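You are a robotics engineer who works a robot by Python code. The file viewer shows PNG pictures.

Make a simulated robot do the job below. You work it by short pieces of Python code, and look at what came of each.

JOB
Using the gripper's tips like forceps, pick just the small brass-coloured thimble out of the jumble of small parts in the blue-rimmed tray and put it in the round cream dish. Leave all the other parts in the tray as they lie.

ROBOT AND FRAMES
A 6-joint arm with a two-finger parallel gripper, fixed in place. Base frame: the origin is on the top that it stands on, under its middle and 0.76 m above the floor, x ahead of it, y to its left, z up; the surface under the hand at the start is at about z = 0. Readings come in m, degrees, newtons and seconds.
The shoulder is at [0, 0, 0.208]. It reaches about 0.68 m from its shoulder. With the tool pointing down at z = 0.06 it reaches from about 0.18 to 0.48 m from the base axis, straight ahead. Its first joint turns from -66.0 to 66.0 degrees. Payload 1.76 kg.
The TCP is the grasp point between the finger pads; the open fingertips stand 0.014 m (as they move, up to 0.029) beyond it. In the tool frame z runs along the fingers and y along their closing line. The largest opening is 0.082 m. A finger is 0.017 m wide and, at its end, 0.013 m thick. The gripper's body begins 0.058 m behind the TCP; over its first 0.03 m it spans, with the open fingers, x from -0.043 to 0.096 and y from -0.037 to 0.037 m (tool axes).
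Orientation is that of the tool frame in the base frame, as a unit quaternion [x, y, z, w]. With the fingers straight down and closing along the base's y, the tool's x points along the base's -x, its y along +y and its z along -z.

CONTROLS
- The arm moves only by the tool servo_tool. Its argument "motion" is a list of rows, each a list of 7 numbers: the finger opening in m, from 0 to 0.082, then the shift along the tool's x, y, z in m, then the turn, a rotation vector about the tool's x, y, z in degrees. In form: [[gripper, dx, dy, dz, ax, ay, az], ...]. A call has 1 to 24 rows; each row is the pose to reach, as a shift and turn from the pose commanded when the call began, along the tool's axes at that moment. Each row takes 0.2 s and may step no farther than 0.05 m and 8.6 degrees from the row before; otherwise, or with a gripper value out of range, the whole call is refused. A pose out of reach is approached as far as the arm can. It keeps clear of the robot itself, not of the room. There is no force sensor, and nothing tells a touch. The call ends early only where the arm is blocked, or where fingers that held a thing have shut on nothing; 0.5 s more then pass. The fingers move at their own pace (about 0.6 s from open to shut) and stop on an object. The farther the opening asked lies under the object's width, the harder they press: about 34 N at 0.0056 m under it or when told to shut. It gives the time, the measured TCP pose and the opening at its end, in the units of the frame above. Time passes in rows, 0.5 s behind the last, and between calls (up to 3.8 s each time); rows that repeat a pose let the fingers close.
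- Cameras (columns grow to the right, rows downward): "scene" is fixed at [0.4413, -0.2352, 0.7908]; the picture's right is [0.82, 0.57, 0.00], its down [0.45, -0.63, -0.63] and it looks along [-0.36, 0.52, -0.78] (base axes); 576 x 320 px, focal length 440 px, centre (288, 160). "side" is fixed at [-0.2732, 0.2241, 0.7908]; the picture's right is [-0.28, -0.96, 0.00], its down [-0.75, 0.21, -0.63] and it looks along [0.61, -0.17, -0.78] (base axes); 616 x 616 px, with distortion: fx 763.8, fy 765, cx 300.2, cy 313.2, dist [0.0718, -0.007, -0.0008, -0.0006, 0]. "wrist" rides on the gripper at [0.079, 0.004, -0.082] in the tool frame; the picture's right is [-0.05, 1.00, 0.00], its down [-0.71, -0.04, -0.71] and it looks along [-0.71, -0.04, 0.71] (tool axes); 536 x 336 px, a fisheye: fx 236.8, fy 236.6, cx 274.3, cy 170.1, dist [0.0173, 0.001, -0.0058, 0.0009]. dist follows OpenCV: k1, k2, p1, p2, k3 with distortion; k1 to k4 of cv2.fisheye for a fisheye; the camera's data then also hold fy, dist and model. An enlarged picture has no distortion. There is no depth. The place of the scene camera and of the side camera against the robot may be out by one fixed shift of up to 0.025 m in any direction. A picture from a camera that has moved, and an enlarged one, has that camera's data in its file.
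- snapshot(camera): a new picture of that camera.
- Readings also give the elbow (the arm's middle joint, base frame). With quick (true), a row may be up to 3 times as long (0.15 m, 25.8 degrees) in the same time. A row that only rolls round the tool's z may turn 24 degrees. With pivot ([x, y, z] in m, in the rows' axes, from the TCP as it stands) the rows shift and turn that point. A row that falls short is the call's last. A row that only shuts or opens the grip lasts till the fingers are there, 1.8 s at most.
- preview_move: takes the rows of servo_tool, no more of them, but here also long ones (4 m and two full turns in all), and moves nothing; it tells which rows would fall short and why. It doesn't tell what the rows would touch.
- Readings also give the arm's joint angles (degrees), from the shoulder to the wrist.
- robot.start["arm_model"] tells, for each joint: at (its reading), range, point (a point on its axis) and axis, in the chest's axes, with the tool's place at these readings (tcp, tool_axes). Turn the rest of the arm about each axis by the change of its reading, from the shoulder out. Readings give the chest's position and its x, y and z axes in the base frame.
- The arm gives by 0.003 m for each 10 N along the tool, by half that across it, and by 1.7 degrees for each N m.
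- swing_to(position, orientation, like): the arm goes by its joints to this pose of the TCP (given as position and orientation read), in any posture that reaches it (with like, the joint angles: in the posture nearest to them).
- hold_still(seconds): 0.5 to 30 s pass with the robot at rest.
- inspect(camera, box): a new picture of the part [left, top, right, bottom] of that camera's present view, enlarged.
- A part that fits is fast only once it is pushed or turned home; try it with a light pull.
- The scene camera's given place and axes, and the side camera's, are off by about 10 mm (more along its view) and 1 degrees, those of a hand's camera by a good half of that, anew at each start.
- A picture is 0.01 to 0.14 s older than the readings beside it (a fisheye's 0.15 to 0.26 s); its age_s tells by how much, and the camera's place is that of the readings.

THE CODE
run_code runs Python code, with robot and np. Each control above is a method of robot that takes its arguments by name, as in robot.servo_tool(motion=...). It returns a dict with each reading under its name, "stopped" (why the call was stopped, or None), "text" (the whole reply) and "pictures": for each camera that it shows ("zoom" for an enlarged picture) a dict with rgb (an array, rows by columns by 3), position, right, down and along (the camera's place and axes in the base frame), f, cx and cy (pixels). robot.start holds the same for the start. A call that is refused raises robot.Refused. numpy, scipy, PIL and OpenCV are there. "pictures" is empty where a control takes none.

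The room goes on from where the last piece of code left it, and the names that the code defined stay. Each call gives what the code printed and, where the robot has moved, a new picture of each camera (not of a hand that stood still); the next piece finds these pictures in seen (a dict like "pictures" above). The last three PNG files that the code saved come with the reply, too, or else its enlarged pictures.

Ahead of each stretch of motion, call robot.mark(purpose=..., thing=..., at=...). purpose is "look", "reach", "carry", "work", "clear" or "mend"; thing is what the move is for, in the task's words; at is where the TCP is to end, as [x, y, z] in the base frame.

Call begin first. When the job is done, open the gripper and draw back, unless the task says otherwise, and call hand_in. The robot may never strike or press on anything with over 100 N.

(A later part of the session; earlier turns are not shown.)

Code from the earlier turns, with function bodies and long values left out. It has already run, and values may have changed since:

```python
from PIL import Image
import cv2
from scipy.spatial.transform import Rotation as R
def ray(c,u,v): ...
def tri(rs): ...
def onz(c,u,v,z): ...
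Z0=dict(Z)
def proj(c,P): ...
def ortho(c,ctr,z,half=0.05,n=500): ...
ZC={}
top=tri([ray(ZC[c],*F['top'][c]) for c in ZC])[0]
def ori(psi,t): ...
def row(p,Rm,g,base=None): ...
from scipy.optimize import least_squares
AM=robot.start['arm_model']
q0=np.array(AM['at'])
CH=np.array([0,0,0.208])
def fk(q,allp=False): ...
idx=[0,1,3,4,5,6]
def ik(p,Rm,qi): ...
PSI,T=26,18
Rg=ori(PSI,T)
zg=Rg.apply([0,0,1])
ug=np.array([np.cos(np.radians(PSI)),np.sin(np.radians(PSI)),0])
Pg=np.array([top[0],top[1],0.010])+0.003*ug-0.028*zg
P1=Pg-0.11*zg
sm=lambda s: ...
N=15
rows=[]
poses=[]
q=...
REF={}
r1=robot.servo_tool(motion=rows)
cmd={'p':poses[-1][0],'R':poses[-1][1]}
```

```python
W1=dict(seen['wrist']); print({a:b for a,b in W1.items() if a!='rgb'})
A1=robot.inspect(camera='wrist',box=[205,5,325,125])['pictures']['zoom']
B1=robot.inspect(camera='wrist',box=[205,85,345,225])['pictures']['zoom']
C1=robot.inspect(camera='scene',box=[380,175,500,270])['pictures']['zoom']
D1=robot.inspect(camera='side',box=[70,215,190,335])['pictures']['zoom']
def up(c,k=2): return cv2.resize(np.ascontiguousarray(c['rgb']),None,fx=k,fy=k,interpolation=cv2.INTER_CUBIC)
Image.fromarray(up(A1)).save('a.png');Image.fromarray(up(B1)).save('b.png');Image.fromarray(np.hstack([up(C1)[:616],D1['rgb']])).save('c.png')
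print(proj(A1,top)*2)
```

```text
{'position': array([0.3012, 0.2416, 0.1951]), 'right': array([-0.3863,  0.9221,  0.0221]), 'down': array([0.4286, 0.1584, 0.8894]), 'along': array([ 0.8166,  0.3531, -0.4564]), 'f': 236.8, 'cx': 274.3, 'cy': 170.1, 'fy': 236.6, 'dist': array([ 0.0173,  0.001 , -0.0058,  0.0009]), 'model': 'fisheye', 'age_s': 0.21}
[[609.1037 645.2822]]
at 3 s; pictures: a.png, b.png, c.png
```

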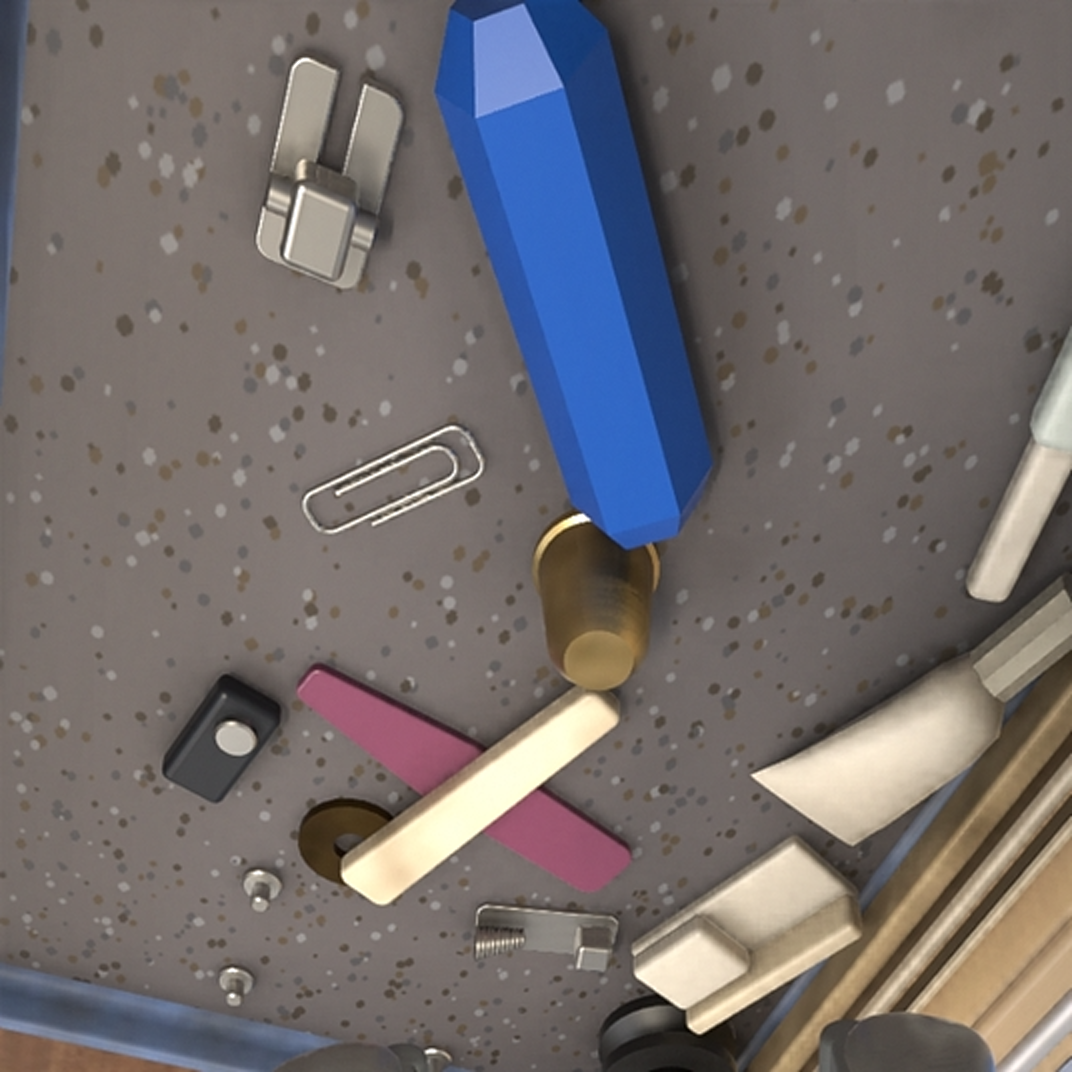

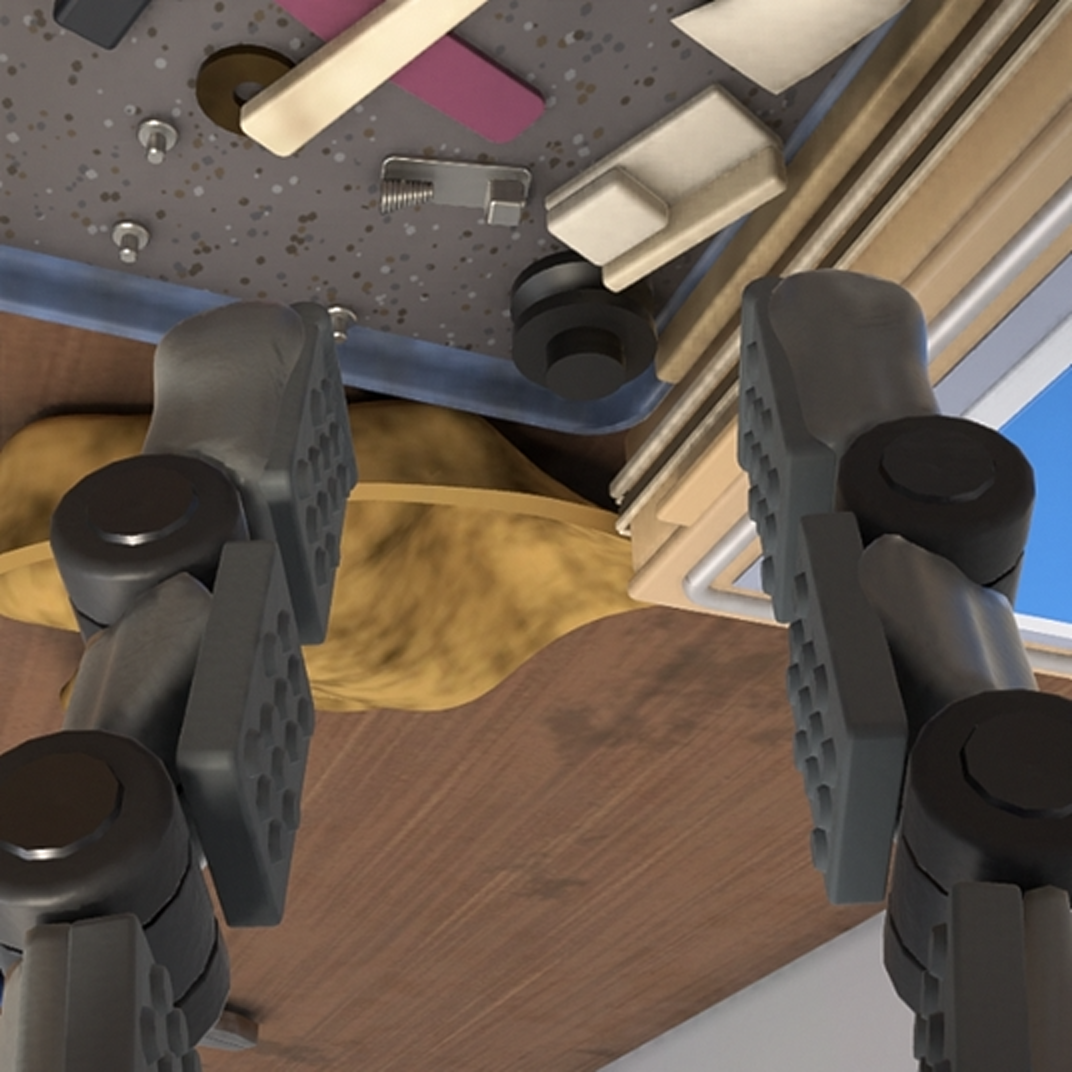

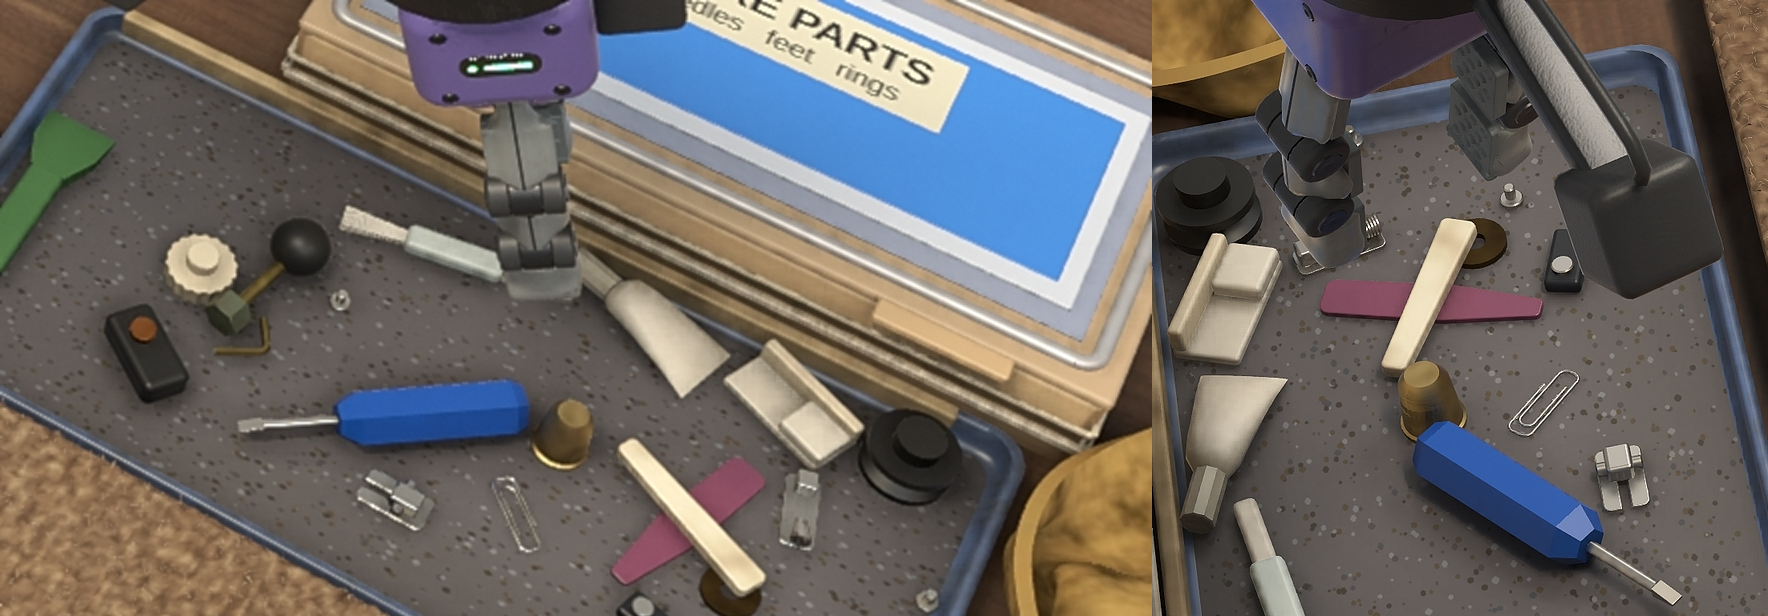

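```python
def toolcam(c,r):
    Rm=R.from_quat(r['orientation']).inv(); d=dict(c)
    d['position']=Rm.apply(c['position']-np.array(r['position']))
    for k in ('right','down','along'): d[k]=Rm.apply(c[k])
    return d
tb=toolcam(B1,r1); print([tb[k] for k in ('position','right','down','along')]); t0=toolcam(Z0['wrist'],robot.start);print([t0[k] for k in ('position','right','down','along')])
pads=[((327,307),(746,284)),((357,480),(738,457)),((289,480),(790,457)),((325,642),(778,620)),((274,542),(803,517)),((232,760),(850,735)),((279,925),(832,902)),((315,715),(788,692))]
for L,Rr in pads:
    o,d=ray(tb,L[0]/2,L[1]/2);o2,d2=ray(tb,Rr[0]/2,Rr[1]/2)
    s=np.linalg.lstsq(np.stack([-d,d2],1),[0,0.0317,0],rcond=None)[0]
    print(o+d*s[0],o2+d2*s[1])
# floor matches
def matches(ca,cb,ctr,half=0.07,n=700,z=0.003,srch=30):
    ia=ortho(ca,ctr,z,half,n);ib=ortho(cb,ctr,z,half,n)
    ga=cv2.cvtColor(ia,cv2.COLOR_RGB2GRAY).astype(np.float32);gb=cv2.cvtColor(ib,cv2.COLOR_RGB2GRAY).astype(np.float32)
    hp=lambda g: cv2.GaussianBlur(g,(0,0),1.5)-cv2.GaussianBlur(g,(0,0),8)
    ha,hb=hp(ga),hp(gb); out=[]; w=25; px=2*half/(n-1)
    med=np.median(ia[ga>0],0); bl=cv2.medianBlur(ia,15).astype(float); bad=np.abs(bl-med).max(2)>28
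    for i in range(w+srch,n-w-srch,35):
        for j in range(w+srch,n-w-srch,35):
            if bad[i-w-3:i+w+4,j-w-3:j+w+4].any(): continue
            m=cv2.matchTemplate(hb[i-w-srch:i+w+srch+1,j-w-srch:j+w+srch+1],ha[i-w:i+w+1,j-w:j+w+1],cv2.TM_CCOEFF_NORMED)
            _,mx,_,(x,y)=cv2.minMaxLoc(m)
            if mx<0.7 or not(0<x<2*srch and 0<y<2*srch): continue
            sx=0.5*(m[y,x-1]-m[y,x+1])/(m[y,x-1]-2*mx+m[y,x+1]);sy=0.5*(m[y-1,x]-m[y+1,x])/(m[y-1,x]-2*mx+m[y+1,x])
            Pa=np.array([ctr[0]+half-i*px,ctr[1]+half-j*px,z]);Pb=Pa-np.array([(y+sy-srch)*px,(x+sx-srch)*px,0])
            out.append((proj(ca,Pa)[0],proj(cb,Pb)[0]))
    return out
M10=matches(A1,Z0['wrist'],top); M10b=matches(A1,REF['wrist2'],top)
for M,cb in ((M10,Z0['wrist']),(M10b,REF['wrist2'])):
    P=[tri([ray(A1,*a),ray(cb,*b)]) for a,b in M]
    print(len(M),np.median([p[0][2] for p in P]),np.std([p[0][2] for p in P]),np.median([p[1][0] for p in P]))
print(tri([ray(A1,599/2,659/2),ray(Z0['wrist'],273,307)]))
```

```text
[array([ 0.0758,  0.0036, -0.081 ]), array([-0.054 ,  0.9985, -0.0004]), array([-0.7062, -0.0383, -0.7068]), array([-0.7058, -0.0378,  0.7072])]
[array([ 0.0774,  0.005 , -0.0833]), array([-0.0547,  0.9985, -0.002 ]), array([-0.7057, -0.04  , -0.7073]), array([-0.7063, -0.0374,  0.7069])]
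[ 0.005  -0.0156  0.0284] [0.0052 0.0161 0.0285]
[-0.0123 -0.0155  0.029 ] [-0.0119  0.0162  0.0293]
[ 0.0089 -0.0153  0.0028] [0.009  0.0164 0.0029]
[-0.0063 -0.0152  0.0036] [-0.0061  0.0165  0.0038]
[ 0.0098 -0.0153 -0.0043] [ 0.01    0.0164 -0.0041]
[ 0.0114 -0.0152 -0.0232] [ 0.0115  0.0165 -0.0231]
[-0.0029 -0.0151 -0.0232] [-0.0028  0.0166 -0.0229]
[-0.0063 -0.0152 -0.0035] [-0.0061  0.0165 -0.0032]
75 -0.01223599405639853 0.006345949002578841 0.0006
40 -0.011701681176827617 0.016078946073637437 0.0004
(array([ 0.4473,  0.3044, -0.0047]), [0.0007, 0.0007])
at 3 s; pictures: none, as the robot has not moved
```

```python
sn=robot.snapshot(camera='wrist'); print(sn['text'], {a:b for a,b in sn['pictures']['wrist'].items() if a!='rgb'}, sn.keys())
print(fk(np.array(r1['joint angles']))[0],fk(np.array(r1['joint angles']))[1].as_quat())
def adj(c,x):
    d=dict(c); Rm=R.from_rotvec(x[3:6]); d['position']=c['position']+x[:3]
    for k in ('right','down','along'): d[k]=Rm.apply(c[k])
    return d
def camR(c): return np.stack([c['right'],c['down'],c['along']],1)
def wadj(c,m,n):
    C=camR(c); return adj(c,np.r_[C@m[:3],C@m[3:]]+n)
def onzv(c,uv,z):
    uv=np.array(uv); d=c['along']+np.outer((uv[:,0]-c['cx'])/c['f'],c['right'])+np.outer((uv[:,1]-c['cy'])/c['f'],c['down'])
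    return c['position']+d*((z-c['position'][2])/d[:,2])[:,None]
M1sc=matches(A1,ZC['scene'],top); M1si=matches(A1,ZC['side'],top); print(len(M1sc),len(M1si))
def res(x,ret=False):
    m,n0,n1,sc,si,zf,tp=x[:6],x[6:12],x[12:18],x[18:24],x[24:30],x[30],x[31:34]
    a1=wadj(A1,m,n1);w0=wadj(Z0['wrist'],m,n0);w0b=wadj(REF['wrist2'],m,n0);csc=adj(Z0['scene'],sc);csi=adj(Z0['side'],si)
    o=[]
    for M,cb in ((M10,w0),(M10b,w0b),(M1sc,csc),(M1si,csi)):
        o.append((onzv(a1,[a for a,b in M],zf)-onzv(cb,[b for a,b in M],zf))[:,:2].ravel()/0.0001)
    if ret: print([np.median(np.abs(v)) for v in o])
    for c,uv in ((a1,(299.3,329.3)),(w0,(273,307)),(csc,(286,131)),(csi,(251,292))):
        oo,d=ray(c,*uv); o.append(np.cross(tp-oo,d)/0.0002)
    s=lambda a,b: np.r_[[a]*3,[np.radians(b)]*3]
    o+= [m/s(0.003,0.5),n0/s(0.0007,0.15),n1/s(0.0007,0.15),sc/s(0.015,1),si/s(0.015,1),[(zf-0.003)/0.004]]
    if ret: return a1,w0,csc,csi
    return np.concatenate(o)
x=np.zeros(34);x[30]=0.003;x[31:]=top
x=least_squares(res,x,x_scale=1e-3).x
sol=least_squares(res,x,x_scale=1e-3,loss='soft_l1');x1=sol.x
print(x1[:30].reshape(5,6),x1[30:],np.sqrt(np.diag(np.linalg.inv(sol.jac.T@sol.jac)))[30:])
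a1,w0,csc,csi=res(x1,True)
```

```text
taken {'position': array([0.3012, 0.2416, 0.1951]), 'right': array([-0.3863,  0.9221,  0.0221]), 'down': array([0.4286, 0.1584, 0.8894]), 'along': array([ 0.8166,  0.3531, -0.4564]), 'f': 236.8, 'cx': 274.3, 'cy': 170.1, 'fy': 236.6, 'dist': array([ 0.0173,  0.001 , -0.0058,  0.0009]), 'model': 'fisheye', 'age_s': 0.21} dict_keys(['stopped', 'text', 'taken', 'pictures'])
[0.3912 0.2806 0.1413] [-0.219   0.9633  0.0372  0.1506]
61 65
[[ 0.366   0.0008 -0.0027  0.0014  0.0013  0.0028]
 [ 0.0004  0.0015 -0.1723 -0.0006  0.0005  0.0006]
 [-0.0004 -0.0159  0.0016  0.0013  0.0001 -0.0004]
 [-0.2457  0.6858 -0.4421 -0.0029  0.0359 -0.0018]
 [ 0.295   0.3388 -0.4435 -0.0002  0.005   0.0179]] [0.1598 0.1887 0.576  0.1641] [0.0142 0.0209 0.0238 0.0131]
[np.float64(0.10039653729018716), np.float64(0.1043805469601311), np.float64(0.10006095196551934), np.float64(0.12114568584895014)]
at 3 s; pictures: none, as the robot has not moved
```

```python
def res(x,ret=False):
    m,n0,n1,sc,si,zf,tp=x[:6],x[6:12],x[12:18],x[18:24],x[24:30],x[30],x[31:34]
    a1=wadj(A1,m,n1);w0=wadj(Z0['wrist'],m,n0);w0b=wadj(REF['wrist2'],m,n0);csc=adj(Z0['scene'],sc);csi=adj(Z0['side'],si)
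    o=[]
    for M,cb in ((M10,w0),(M10b,w0b),(M1sc,csc),(M1si,csi)):
        o.append((proj(cb,onzv(a1,[a for a,b in M],zf))-np.array([b for a,b in M])).ravel()/0.2)
    if ret: print([np.median(np.abs(v)) for v in o])
    for c,uv in ((a1,(299.3,329.3)),(w0,(273,307)),(csc,(286,131)),(csi,(251,292))):
        o.append(proj(c,tp)[0]-uv)
        if ret: print(o[-1])
    s=lambda a,b: np.r_[[a]*3,[np.radians(b)]*3]
    o+= [m/s(0.003,0.5),n0/s(0.001,0.15),n1/s(0.001,0.15),sc/s(0.015,1),si/s(0.015,1),[(zf-0.003)/0.004]]
    if ret: return a1,w0,csc,csi
    return np.concatenate(o)
x=np.zeros(34);x[30]=0.003;x[31:]=top
x=least_squares(res,x,x_scale=1e-3,loss='soft_l1',f_scale=5).x
sol=least_squares(res,x,x_scale=1e-3,loss='soft_l1');x1=sol.x
print(x1[:30].reshape(5,6),x1[30:],np.sqrt(np.diag(np.linalg.inv(sol.jac.T@sol.jac)))[30:])
a1,w0,csc,csi=res(x1,True)
def padpts(c,r):
    tb=toolcam(c,r)
    for L,Rr in pads:
        o,d=ray(tb,L[0]/2,L[1]/2);o2,d2=ray(tb,Rr[0]/2,Rr[1]/2)
        s=np.linalg.lstsq(np.stack([-d,d2],1),[0,0.0317,0],rcond=None)[0]
        print(o+d*s[0],o2+d2*s[1])
padpts(wadj(B1,x1[:6],x1[12:18]),r1)
```

```text
[[ 0.0003  0.0012 -0.0017 -0.0016  0.0002  0.0062]
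 [ 0.0002  0.0001 -0.0001 -0.0006  0.0005  0.0002]
 [-0.0002 -0.0002  0.0002  0.0013 -0.0002 -0.0002]
 [ 0.0145  0.0065  0.0111 -0.0071  0.0314 -0.0062]
 [-0.0009  0.0178  0.001   0.0036  0.0045  0.0164]] [-0.001   0.4322  0.2991  0.0176] [0.0035 0.0025 0.003  0.0034]
[np.float64(0.40174145297825703), np.float64(0.574620896786513), np.float64(0.5731286101502064), np.float64(1.2479998531088654)]
[-0.3705  0.2166]
[0.1959 1.0671]
[-0.5747  0.2149]
[-0.1898  0.5389]
[ 0.0053 -0.0151  0.0259] [0.0054 0.0166 0.0259]
[-0.012  -0.0151  0.0265] [-0.0118  0.0165  0.0267]
[ 0.0093 -0.0149  0.0004] [0.0092 0.0168 0.0003]
[-0.0059 -0.0149  0.0011] [-0.0059  0.0168  0.0012]
[ 0.0102 -0.015  -0.0067] [ 0.0102  0.0167 -0.0067]
[ 0.0119 -0.015  -0.0256] [ 0.0118  0.0167 -0.0257]
[-0.0025 -0.0149 -0.0256] [-0.0024  0.0168 -0.0256]
[-0.0059 -0.015  -0.0059] [-0.0058  0.0167 -0.0058]
at 3 s; pictures: none, as the robot has not moved
```

```python
Fs=robot.inspect(camera='side',box=[86,208,152,274])['pictures']['zoom']
Fc=robot.inspect(camera='scene',box=[395,180,475,225])['pictures']['zoom']
Fw=robot.inspect(camera='wrist',box=[228,100,328,200])['pictures']['zoom']
def drawtool(c,r,k,g,ztip=0.027):
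    im=up(c,k); Rm=R.from_quat(r['orientation']); p=np.array(r['position'])
    for sgn in (-1,1):
        for yy,col in ((g/2,(255,0,0)),(g/2+0.013,(0,255,0))):
            P=np.array([[0.0085,sgn*yy,0],[0.0085,sgn*yy,ztip],[-0.0085,sgn*yy,ztip],[-0.0085,sgn*yy,0]])
            uv=(proj(c,Rm.apply(P)+p))*k
            cv2.polylines(im,[np.round(uv*16).astype(np.int32)],True,col,1,cv2.LINE_AA,4)
    return im
Image.fromarray(drawtool(adj(Fs,x1[24:30]),r1,2,0.0317)).save('a.png')
Image.fromarray(drawtool(adj(Fc,x1[18:24]),r1,2,0.0317)).save('b.png')
Image.fromarray(drawtool(wadj(Fw,x1[:6],x1[12:18]),r1,2,0.0317)).save('c.png')
```

```text
at 3 s; pictures: a.png, b.png, c.png
```

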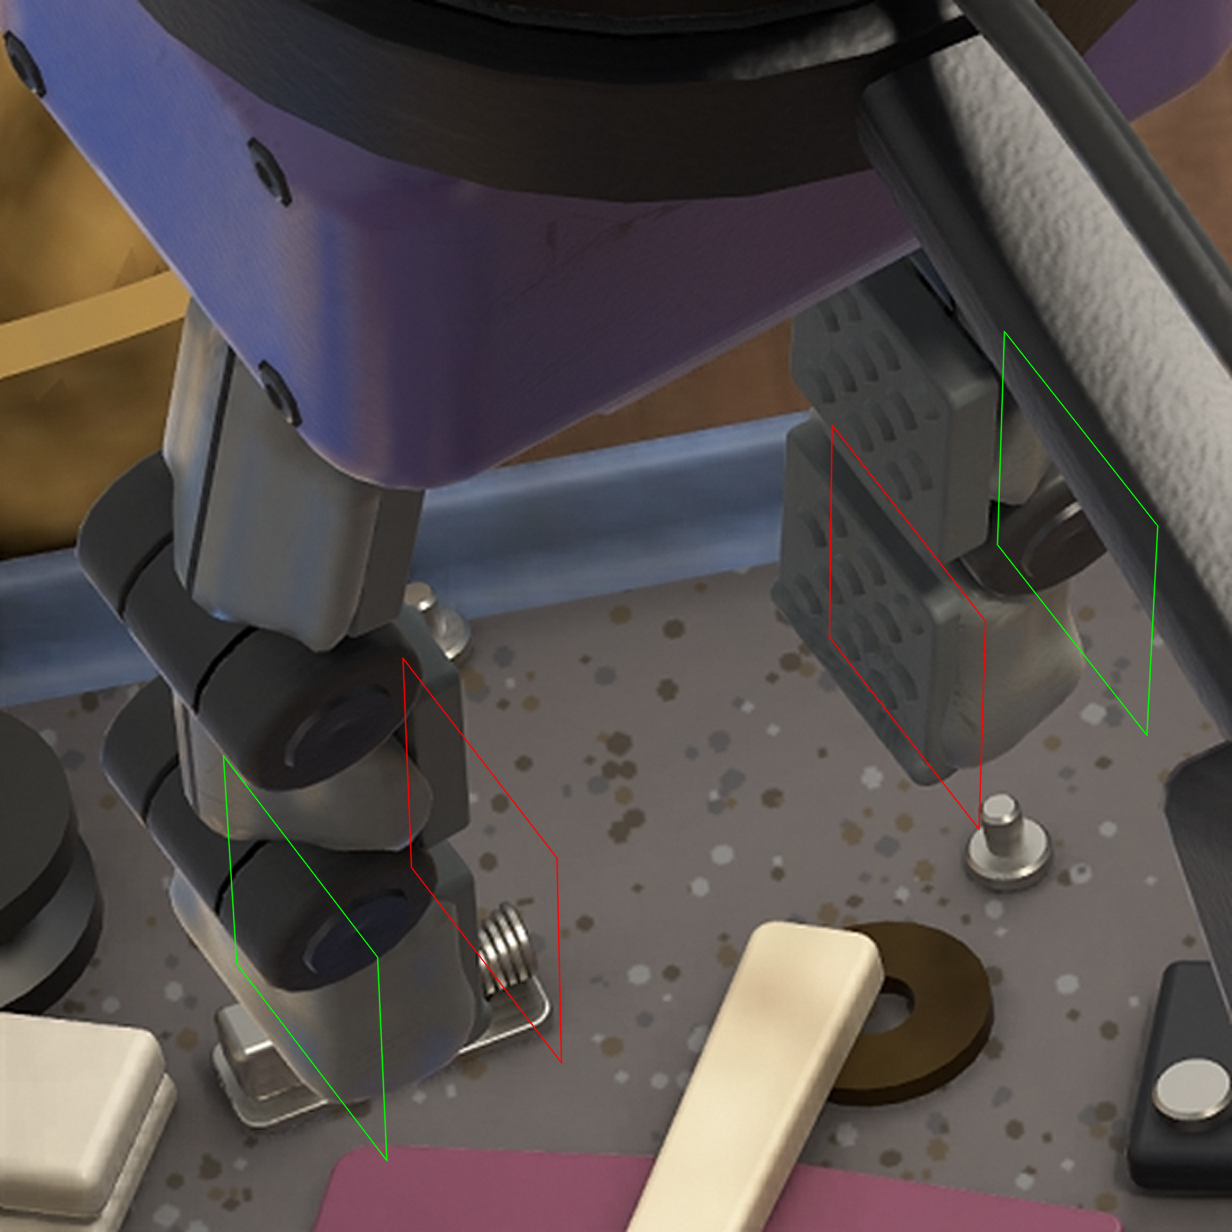

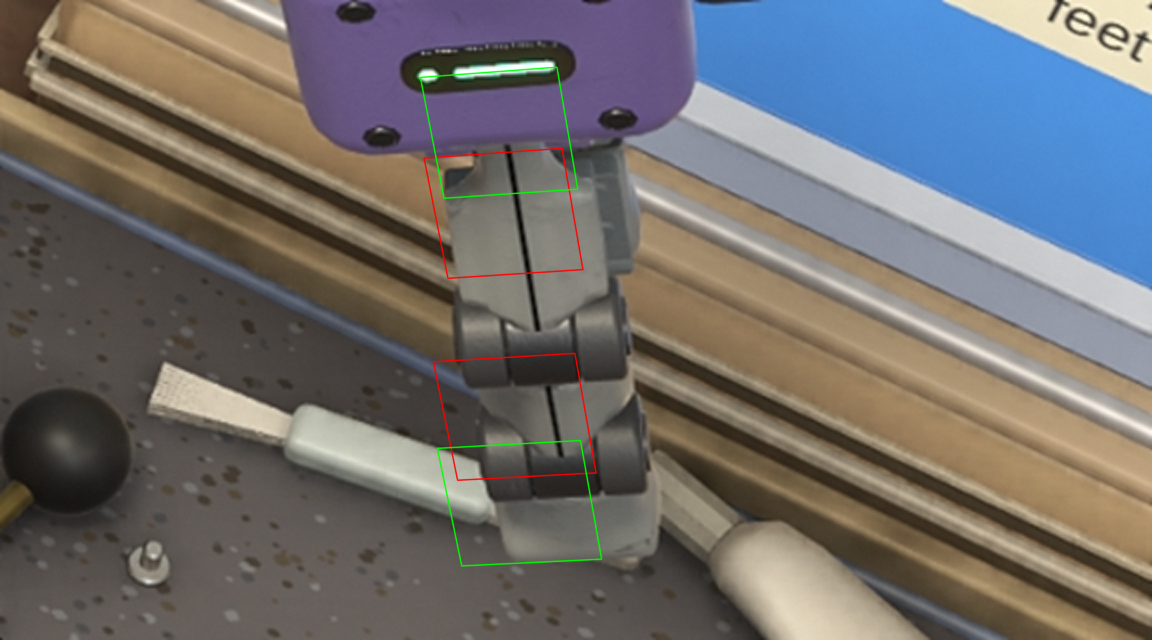

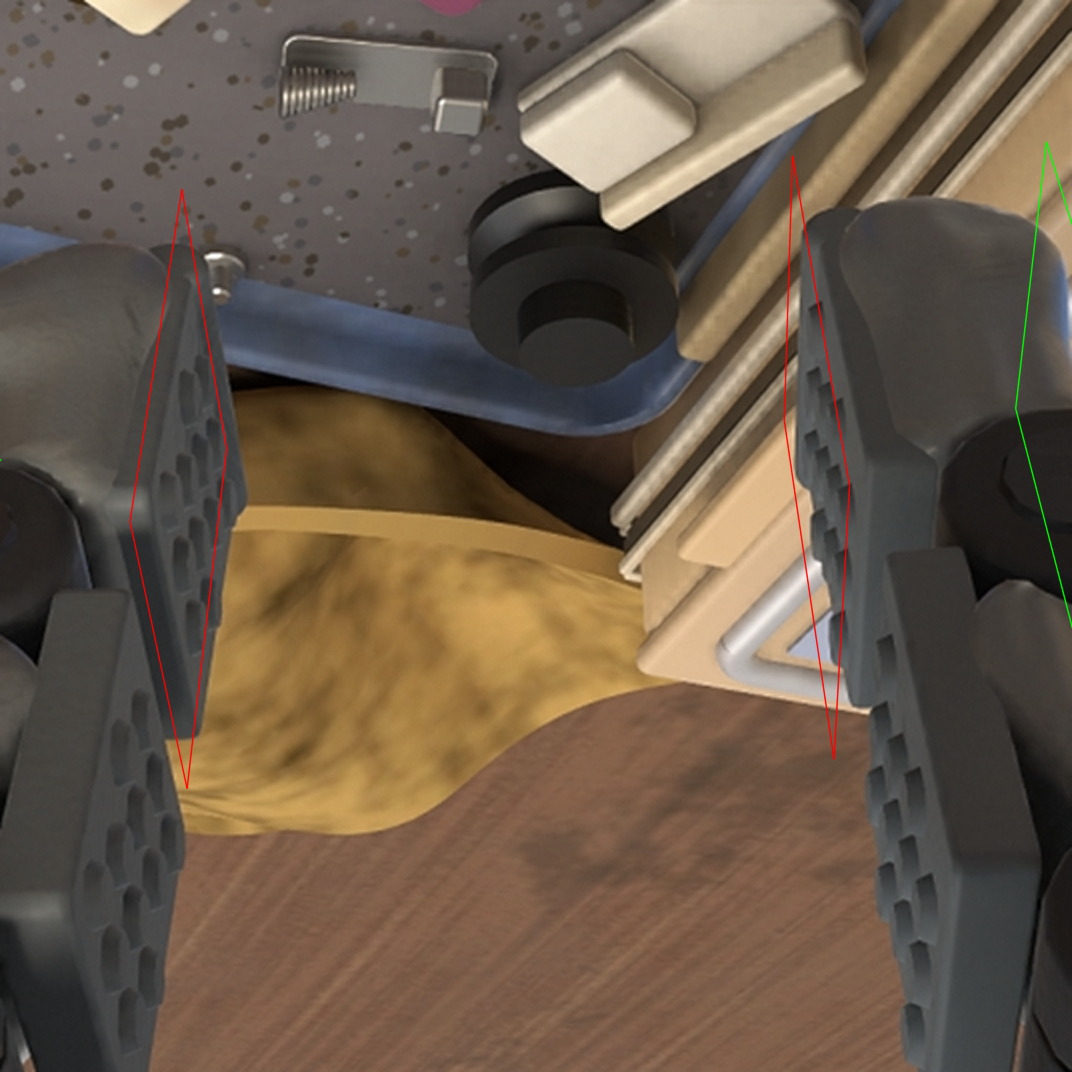

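```python
R1=R.from_quat(r1['orientation']);p1=np.array(r1['position'])
# tool-frame unknowns: 4 pad corners, 2 joint caps (for the -y finger; mirrored for +y)
G0=np.array([[0.008,-0.016,0.001],[0.008,-0.016,0.025],[-0.008,-0.016,0.025],[-0.008,-0.016,0.001],[0.01,-0.027,-0.003],[0.011,-0.029,-0.03]])
mir=np.array([1,-1,1]); mx=np.array([-1,1,1])
def fres(x,ret=False):
    G=x[34:52].reshape(6,3); Wd=lambda P:R1.apply(P)+p1
    fw=wadj(Fw,x[:6],x[12:18]);b1=wadj(B1,x[:6],x[12:18]);fs=adj(Fs,x[24:30]);fc=adj(Fc,x[18:24])
    obs=[(fw,G[0],(132,497),4),(fw,G[1],(197,252),5),(fw,G[2],(245,510),6),(fw,G[3],(200,735),4),
         (fw,G[0]*mir,(868,462),4),(fw,G[1]*mir,(805,222),5),(fw,G[2]*mir,(795,478),6),(fw,G[3]*mir,(850,703),4),
         (fs,G[0],(932,603),4),(fs,G[1],(920,778),5),(fs,G[2],(774,597),5),(fs,G[3],(790,435),4),
         (b1,G[4],(140,508),3),(b1,G[4]*mir,(938,465),3),(b1,G[5],(48,802),5),(b1,G[5]*mir,(1037,755),5),
         (fs,G[4]*mir,(358,932),3),(fs,G[5]*mir,(338,728),3),
         (fc,G[4]*[0,1,1],(559,448),np.array([2,6])),(fc,G[5]*[0,1,1],(538,335),np.array([2,6]))]
    o=[(proj(c,Wd(P))[0]*2-uv)/s for c,P,uv,s in obs]
    if ret: print(np.round(o,1).tolist())
    o+=[(G[0]*mx-G[3])/0.0004,(G[1]*mx-G[2])/0.0004,[(G[1,1]+0.0158)/0.0005]]
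    return np.concatenate(o+[res(x[:34])])
sol=least_squares(fres,np.r_[x1,G0.ravel()],x_scale=1e-3,loss='soft_l1',f_scale=2);x2=sol.x
print(x2[:30].reshape(5,6),x2[30:34],x2[34:].reshape(6,3),np.sqrt(np.diag(np.linalg.inv(sol.jac.T@sol.jac)))[30:34])
_=fres(x2,True);_=res(x2[:34],True)
```

```text
[[-0.     -0.0024 -0.0055 -0.0014 -0.0059  0.0096]
 [-0.     -0.0002 -0.001   0.0004  0.0005 -0.0004]
 [-0.0009 -0.0001  0.0009  0.0002 -0.0006 -0.0006]
 [ 0.0073  0.0034  0.0098 -0.0069  0.0328 -0.0128]
 [-0.0059  0.0202 -0.0005  0.003   0.0042  0.0091]] [-0.0018  0.4273  0.2958  0.0168] [[ 0.0078 -0.0177  0.0084]
 [ 0.0086 -0.0163  0.0283]
 [-0.0086 -0.0162  0.0282]
 [-0.0081 -0.0172  0.0083]
 [ 0.0096 -0.027   0.0041]
 [ 0.0097 -0.0278 -0.0221]] [0.0032 0.001  0.0005 0.0032]
[[2.4, 1.1], [0.9, 1.0], [0.2, -1.0], [-0.0, -0.4], [0.4, 0.1], [-0.4, 0.0], [-0.1, -0.6], [-0.4, -0.3], [2.6, 1.5], [1.3, 0.6], [-0.1, -1.7], [0.8, -1.1], [-0.2, -0.3], [-0.0, 0.0], [0.4, 0.2], [-0.3, 0.8], [-0.0, -0.3], [-0.2, 0.9], [0.4, -0.2], [0.0, -0.3]]
[np.float64(0.4337967581025737), np.float64(0.6098509892255777), np.float64(0.5682659238856047), np.float64(1.2881302764414215)]
[-0.4044  0.1625]
[0.1783 1.0183]
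[-0.5745  0.2167]
[-0.2441  0.5703]
at 3 s; pictures: none, as the robot has not moved
```

```python
top2=x2[31:34];zf=x2[30]
tip=np.array([top2[0],top2[1],zf+0.0085])+0.002*ug
Pg=tip-0.029*R1.apply([0,0,1])
P2=cmd['p']+(Pg-0.025*zg-p1)
print(Pg,P2)
N=7
rows=[row(cmd['p']+(P2-cmd['p'])*sm(i/N),Rg,0.032) for i in range(1,N+1)]
robot.mark(purpose='reach',thing='brass-coloured thimble',at=[float(v) for v in Pg])
r2=robot.servo_tool(motion=rows); print(r2['text']); cmd={'p':P2,'R':Rg}
```

```text
[0.4212 0.2927 0.0343] [0.4143 0.2883 0.058 ]
t: 5.1
position: [0.4136, 0.2868, 0.0577]
orientation: [-0.218, 0.963, 0.038, 0.151]
grip_width: 0.0314
joint angles: [-36.6, 56.1, 0.0, 56.3, 4.7, 49.8, 6.9]
elbow: [0.1657, 0.1199, 0.3154]
joints allow a turn about the tool's z of: [160.0, -170.0]
chest position: [-0.0012, 0.0009, 0.2078]
chest axes: [[1.0, 0.0, 0.0], [0.0, 1.0, 0.0], [0.0, 0.0, 1.0]]
at 5 s; pictures: scene, wrist, side
```

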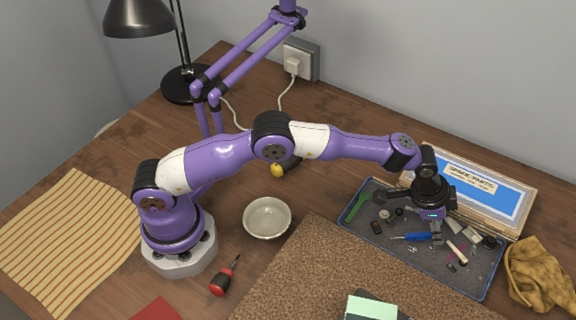

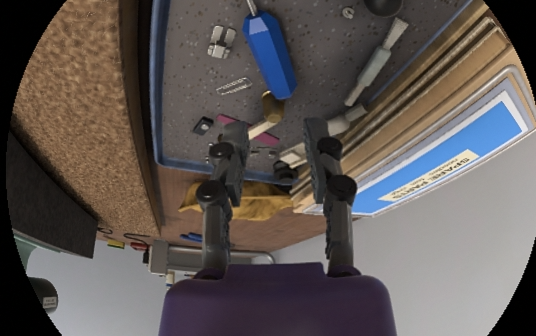

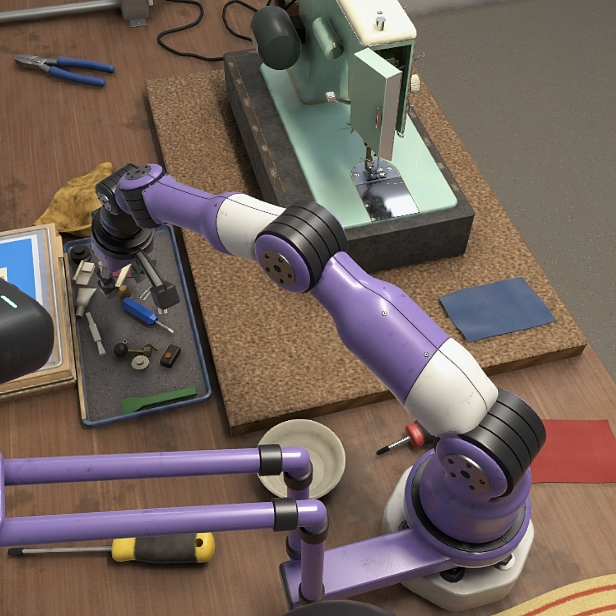

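```python
A2=robot.inspect(camera='wrist',box=[210,35,340,165])['pictures']['zoom']
Fs2=robot.inspect(camera='side',box=[90,250,160,320])['pictures']['zoom']
Fc2=robot.inspect(camera='scene',box=[398,210,478,255])['pictures']['zoom']
tb=toolcam(A2,r2); print([tb[k] for k in ('position','right','down','along')])
def dr(c,r,tp,g=0.0317):
    im=drawtool(c,r,2,g,0.0285); u=proj(c,tp)[0]*2; cv2.circle(im,(int(u[0]),int(u[1])),4,(255,0,0),-1); return im
Image.fromarray(dr(adj(Fs2,x2[24:30]),r2,top2)).save('a.png')
Image.fromarray(dr(adj(Fc2,x2[18:24]),r2,top2)).save('b.png')
Image.fromarray(dr(wadj(A2,x2[:6],x2[12:18]),r2,top2)).save('c.png')
```

```text
[array([ 0.0776,  0.0062, -0.0812]), array([-0.0536,  0.9986,  0.0012]), array([-0.706 , -0.0371, -0.7072]), array([-0.7062, -0.0388,  0.7071])]
at 5 s; pictures: a.png, b.png, c.png
```

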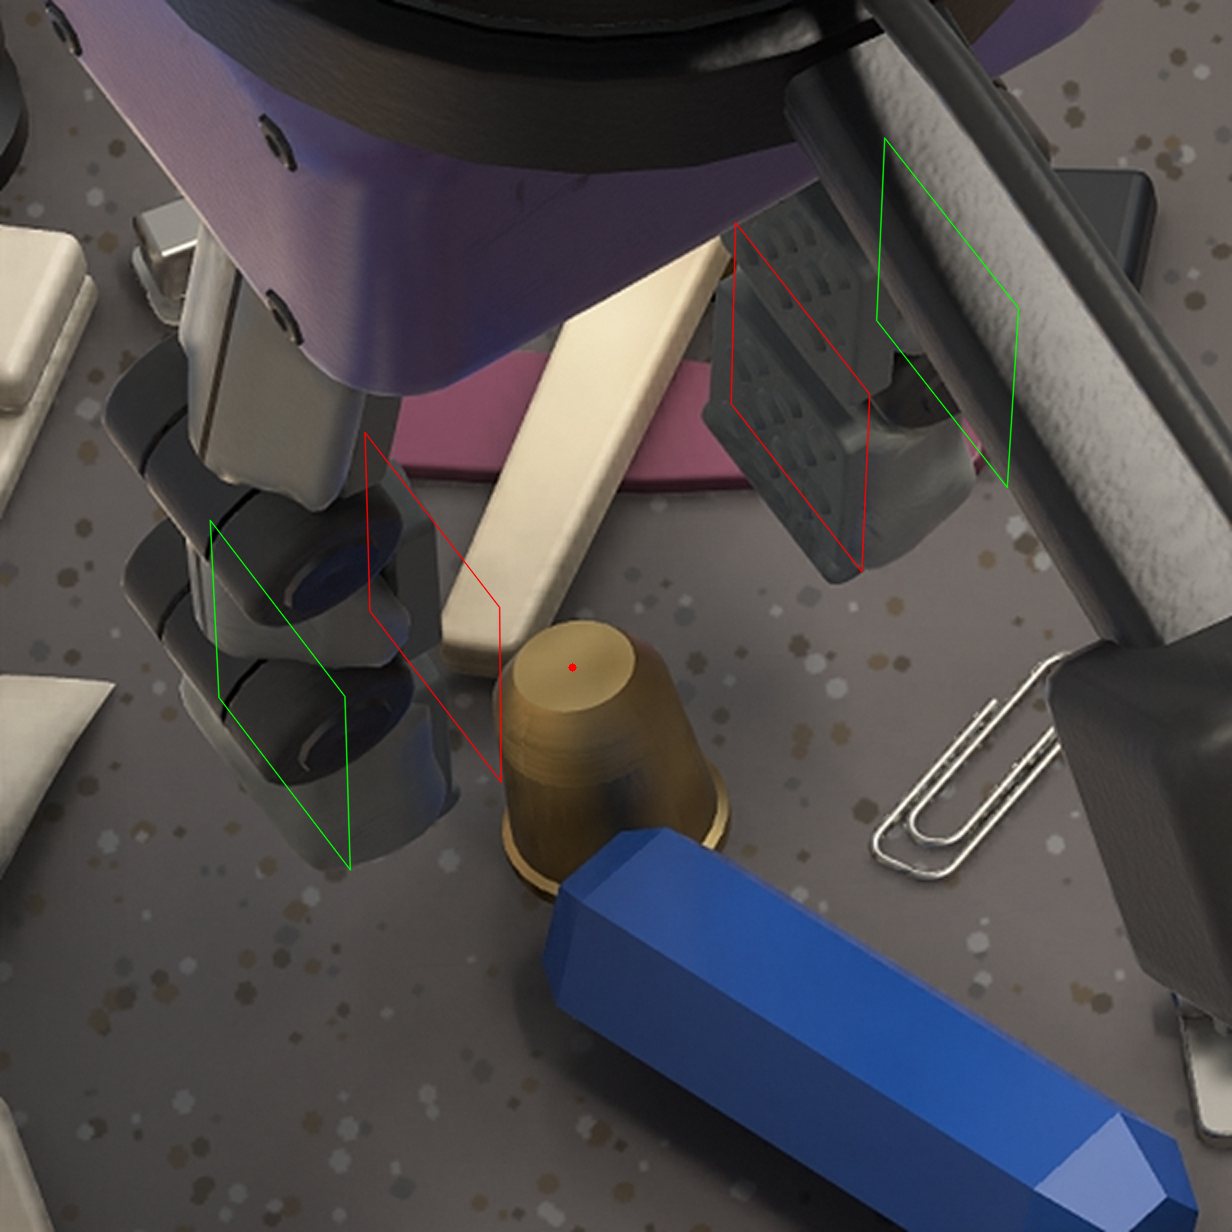

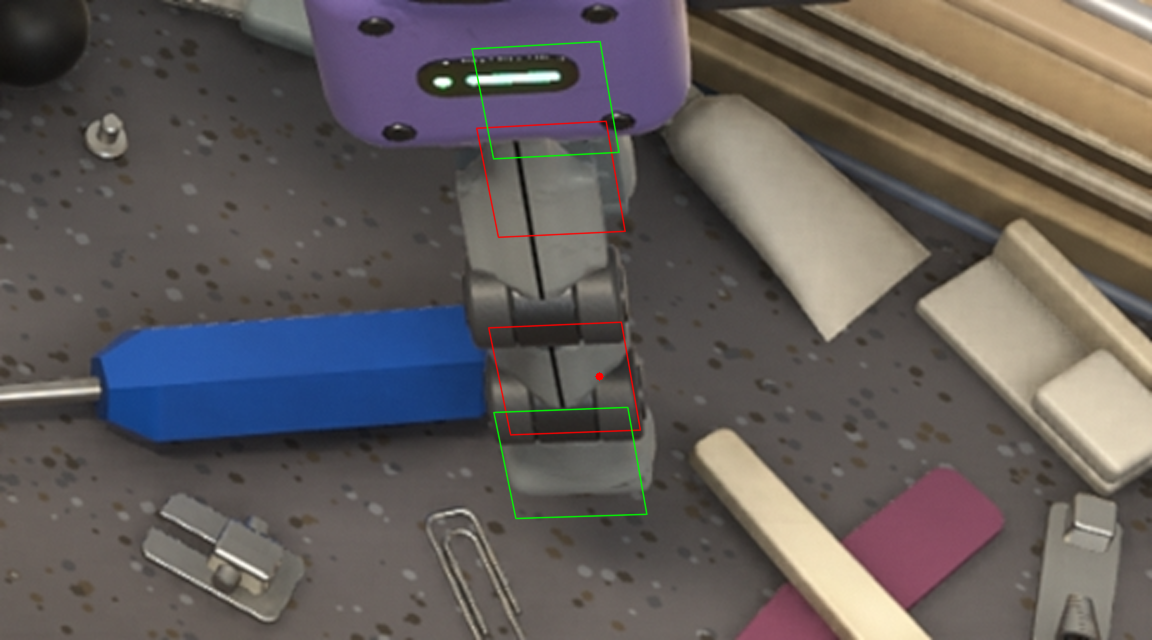

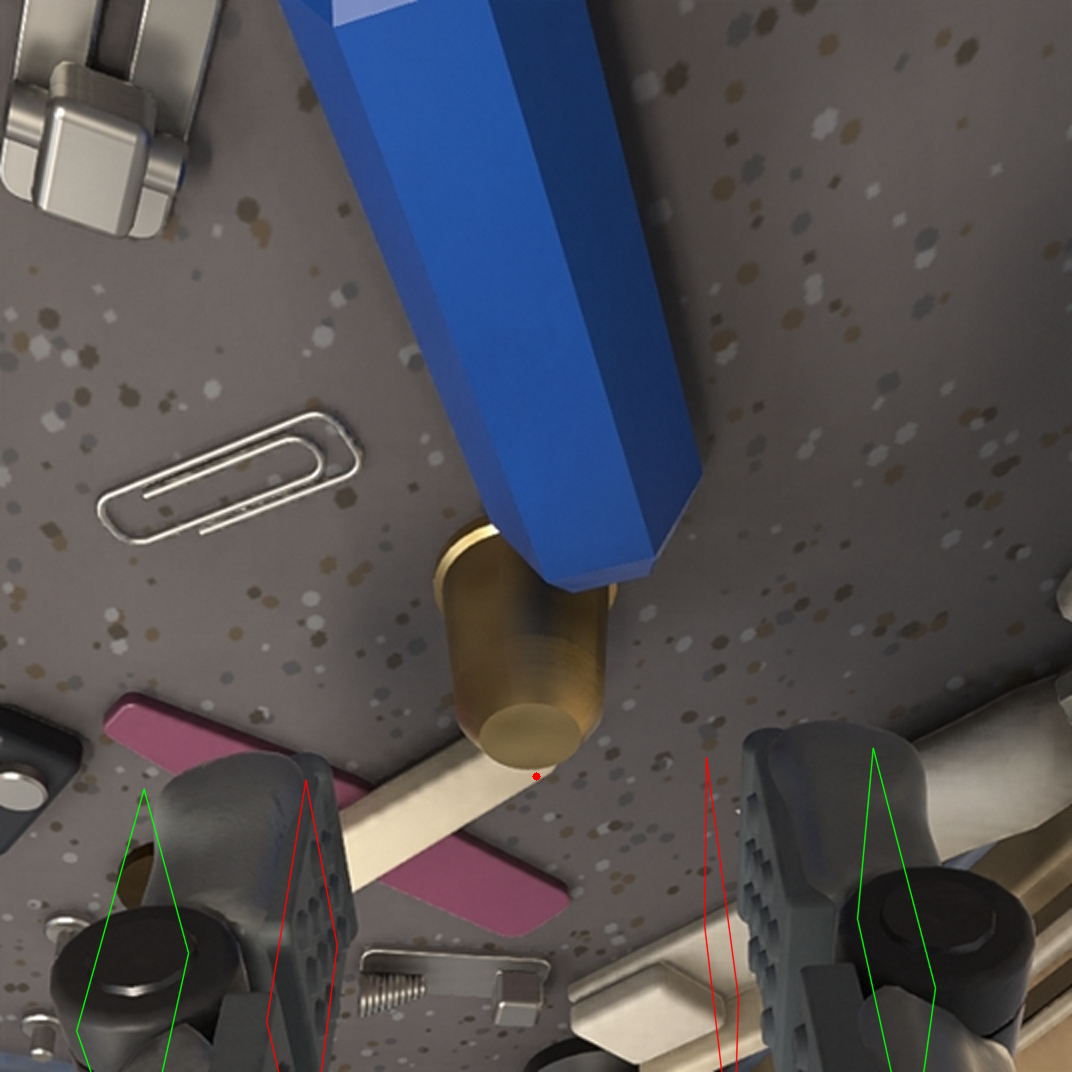

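```python
M21=matches(wadj(A2,x2[:6],x2[12:18]),wadj(A1,x2[:6],x2[12:18]),top2,half=0.06,n=800,z=zf,srch=60); print(len(M21))
CT=R.from_matrix(np.stack([camR(toolcam(c,r)) for c,r in ((A1,r1),(A2,r2),(Z0['wrist'],robot.start))])).mean(); pT=np.array([0.079,0.004,-0.082])
nomP=[np.array(robot.start['position']),P1,P2]; nomR=[R.from_matrix(camR(c))*CT.inv() for c in (Z0['wrist'],A1,A2)]
rd=[robot.start,r1,r2]
def tool(x,k): n=x[6+6*k:12+6*k]; return nomP[k]+n[:3],R.from_rotvec(n[3:])*nomR[k]
def wc(c,x,pose):
    p,Rm=pose; d=dict(c); d['position']=p+Rm.apply(pT+x[:3]); C=(Rm*R.from_rotvec(x[3:6])*CT).as_matrix()
    d['right'],d['down'],d['along']=C.T; return d
def res3(x,ret=False):
    sc,si,zf,tp,G=x[24:30],x[30:36],x[36],x[37:40],x[40:58].reshape(6,3)
    Tt=[tool(x,k) for k in range(3)]
    a1=wc(A1,x,Tt[1]);a2=wc(A2,x,Tt[2]);w0=wc(Z0['wrist'],x,Tt[0]);w0b=wc(REF['wrist2'],x,Tt[0]);csc=adj(Z0['scene'],sc);csi=adj(Z0['side'],si)
    o=[]
    for M,ca,cb in ((M10,a1,w0),(M10b,a1,w0b),(M1sc,a1,csc),(M1si,a1,csi),(M21,a2,a1)):
        o.append((proj(cb,onzv(ca,[a for a,b in M],zf))-np.array([b for a,b in M])).ravel()/0.25)
    if ret: print([np.median(np.abs(v)) for v in o])
    for c,uv in ((a1,(299.3,329.3)),(w0,(273,307)),(csc,(286,131)),(csi,(251,292)),(a2,(264.8,367.5))):
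        o.append(proj(c,tp)[0]-uv)
        if ret: print(o[-1])
    fw=wc(Fw,x,Tt[1]);b1=wc(B1,x,Tt[1]);fs=adj(Fs,si);fc=adj(Fc,sc);fs2=adj(Fs2,si);fc2=adj(Fc2,sc)
    obs=[(fw,G[0],(132,497),8),(fw,G[1],(197,252),5),(fw,G[2],(245,510),6),(fw,G[3],(200,735),6),
         (fw,G[0]*mir,(868,462),8),(fw,G[1]*mir,(805,222),5),(fw,G[2]*mir,(795,478),6),(fw,G[3]*mir,(850,703),6),
         (fs,G[0],(932,603),8),(fs,G[1],(920,778),5),(fs,G[2],(774,597),5),(fs,G[3],(790,435),6),
         (b1,G[4],(140,508),3),(b1,G[4]*mir,(938,465),3),(b1,G[5],(48,802),5),(b1,G[5]*mir,(1037,755),5),
         (fs,G[4]*mir,(358,932),3),(fs,G[5]*mir,(338,728),3),
         (fc,G[4]*[0,1,1],(559,448),np.array([2,6])),(fc,G[5]*[0,1,1],(538,335),np.array([2,6]))]
    obs2=[(fs2,G[1],(830,578),5),(fs2,G[2],(704,417),5),(fs2,G[4]*mir,(348,735),4),(fs2,G[5]*mir,(332,570),4),(fc2,G[4]*[0,1,1],(563,399),np.array([2,6])),(fc2,G[5]*[0,1,1],(544,300),np.array([2,6]))]
    oo=[(proj(c,Tt[k][1].apply(P)+Tt[k][0])[0]*2-uv)/s for k,ob in ((1,obs),(2,obs2)) for c,P,uv,s in ob]
    if ret: print(np.round(oo,1).tolist())
    o+=oo+[(G[0]*mx-G[3])/0.0004,(G[1]*mx-G[2])/0.0004,[(G[1,1]+0.0158)/0.0005]]
    s=lambda a,b: np.r_[[a]*3,[np.radians(b)]*3]
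    o+=[x[:6]/s(0.003,0.5),sc/s(0.015,1),si/s(0.015,1),[(zf-0.003)/0.003]]
    for k in range(3): o+=[x[6+6*k:12+6*k]/s(0.001,0.15),(Tt[k][0]-rd[k]['position'])/0.001]
    return np.concatenate(o)
x=np.r_[np.zeros(24),x2[18:]]
sol=least_squares(res3,x,x_scale=1e-3,loss='soft_l1',f_scale=3);sol=least_squares(res3,sol.x,x_scale=1e-3,loss='cauchy',f_scale=2);x3=sol.x
print(x3[:36].reshape(6,6),x3[36:40],x3[40:].reshape(6,3)); _=res3(x3,True)
p2,R2=tool(x3,2); top3=x3[37:40]; zf3=x3[36]
print('tool',p2,'top in tool',R2.inv().apply(top3-p2))
vg=np.cross([0,0,1],ug); loc=lambda P: np.array([(P-top3)@ug,(P-top3)@vg,P[2]-zf3])*1000
a1=wc(A1,x3,tool(x3,1));a2=wc(A2,x3,tool(x3,2));csc=adj(Z0['scene'],x3[24:30]);fs2=adj(Fs2,x3[30:36])
for nm,ob in {'sdA':[(a2,550,583),(fs2,665,827),(csc,2*220,2*121)],'sdB':[(a2,653,559),(fs2,568,881),(csc,2*222,2*96)],'sdC':[(a2,572,591),(fs2,622,831),(csc,2*236,2*120)],'sdD':[(a2,649,573),(fs2,560,886),(csc,2*235,2*104)]}.items():
    P,e=tri([ray(c,u/2,v/2) for c,u,v in ob]);print(nm,loc(P),e)
for uv in ((238,143),(226,153)): print('sd side',loc(onz(csc,*uv,zf3+0.007)))
for uv in ((333,167),(348,157)): print('stick',loc(onz(csc,*uv,zf3+0.006)))
G=x3[40:].reshape(6,3)
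for P in (G[1],G[2],G[1]*mir,G[2]*mir): print('tip',loc(R2.apply(P)+p2),loc(R2.apply(P+[0,0,0.025])+p2))
```

```text
58
[[ 0.0024  0.0001 -0.0009 -0.0029 -0.0018  0.011 ]
 [-0.0003 -0.     -0.0003  0.0004  0.0009 -0.0002]
 [ 0.0003 -0.0004 -0.0005  0.0007  0.0003 -0.0004]
 [-0.0005  0.0003  0.0013  0.0006 -0.0006  0.001 ]
 [ 0.0073  0.0026  0.0077 -0.0068  0.0316 -0.0132]
 [-0.0041  0.0187 -0.0019  0.0035  0.0048  0.0093]] [-0.0035  0.4285  0.2949  0.0152] [[ 0.0079 -0.0175  0.0091]
 [ 0.0087 -0.0162  0.0289]
 [-0.0085 -0.0161  0.0289]
 [-0.0081 -0.0171  0.0091]
 [ 0.0091 -0.027   0.0056]
 [ 0.0093 -0.0279 -0.0207]]
[np.float64(0.32118926122814173), np.float64(0.47787661881272925), np.float64(0.42933312881541497), np.float64(1.0047999244693528), np.float64(0.3347104478793881)]
[-0.3465  0.2947]
[0.18   1.1723]
[-0.5529  0.11  ]
[-0.2025  0.3414]
[ 0.0295 -0.2894]
[[1.4, 0.5], [0.6, 0.7], [0.2, -1.1], [-0.1, -0.1], [-0.1, 0.0], [-0.3, -0.3], [-0.2, -0.6], [-0.3, -0.1], [1.7, 1.1], [2.3, 0.8], [0.8, -1.4], [1.2, -0.5], [-0.2, -0.5], [0.1, -0.2], [0.3, -0.1], [0.0, 0.4], [0.2, -0.2], [0.2, 1.4], [-0.8, 0.1], [-1.0, 0.1], [-0.9, -3.8], [-2.6, -5.6], [-5.1, -5.9], [-5.0, -4.2], [4.2, -1.8], [4.2, -1.4]]
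tool [0.4139 0.2886 0.0593] top in tool [-0.0015 -0.0009  0.0469]
sdA [-16.8665   2.7553  16.8764] [0.0003, 0.0005, 0.0008]
sdB [-16.0429  11.2133  15.6605] [0.0007, 0.0007, 0.0001]
sdC [-12.3376   4.6693  14.0743] [0.0002, 0.0001, 0.0001]
sdD [-12.1135  10.9023  12.4196] [0.0002, 0.0003, 0.0003]
sd side [-10.4121   1.6085   7.    ]
sd side [-13.9701  -2.1066   7.    ]
stick [15.8318 -2.2331  6.    ]
stick [20.2795  1.5768  6.    ]
tip [-15.2835 -15.3163  32.549 ] [ -7.5717 -15.2238   8.7683]
tip [  1.0721 -15.3306  37.9008] [  8.7839 -15.2382  14.1202]
tip [-15.0745  17.1334  32.7429] [-7.3627 17.2258  8.9622]
tip [ 1.2795 16.873  38.0933] [ 8.9913 16.9655 14.3126]
at 5 s; pictures: none, as the robot has not moved
```

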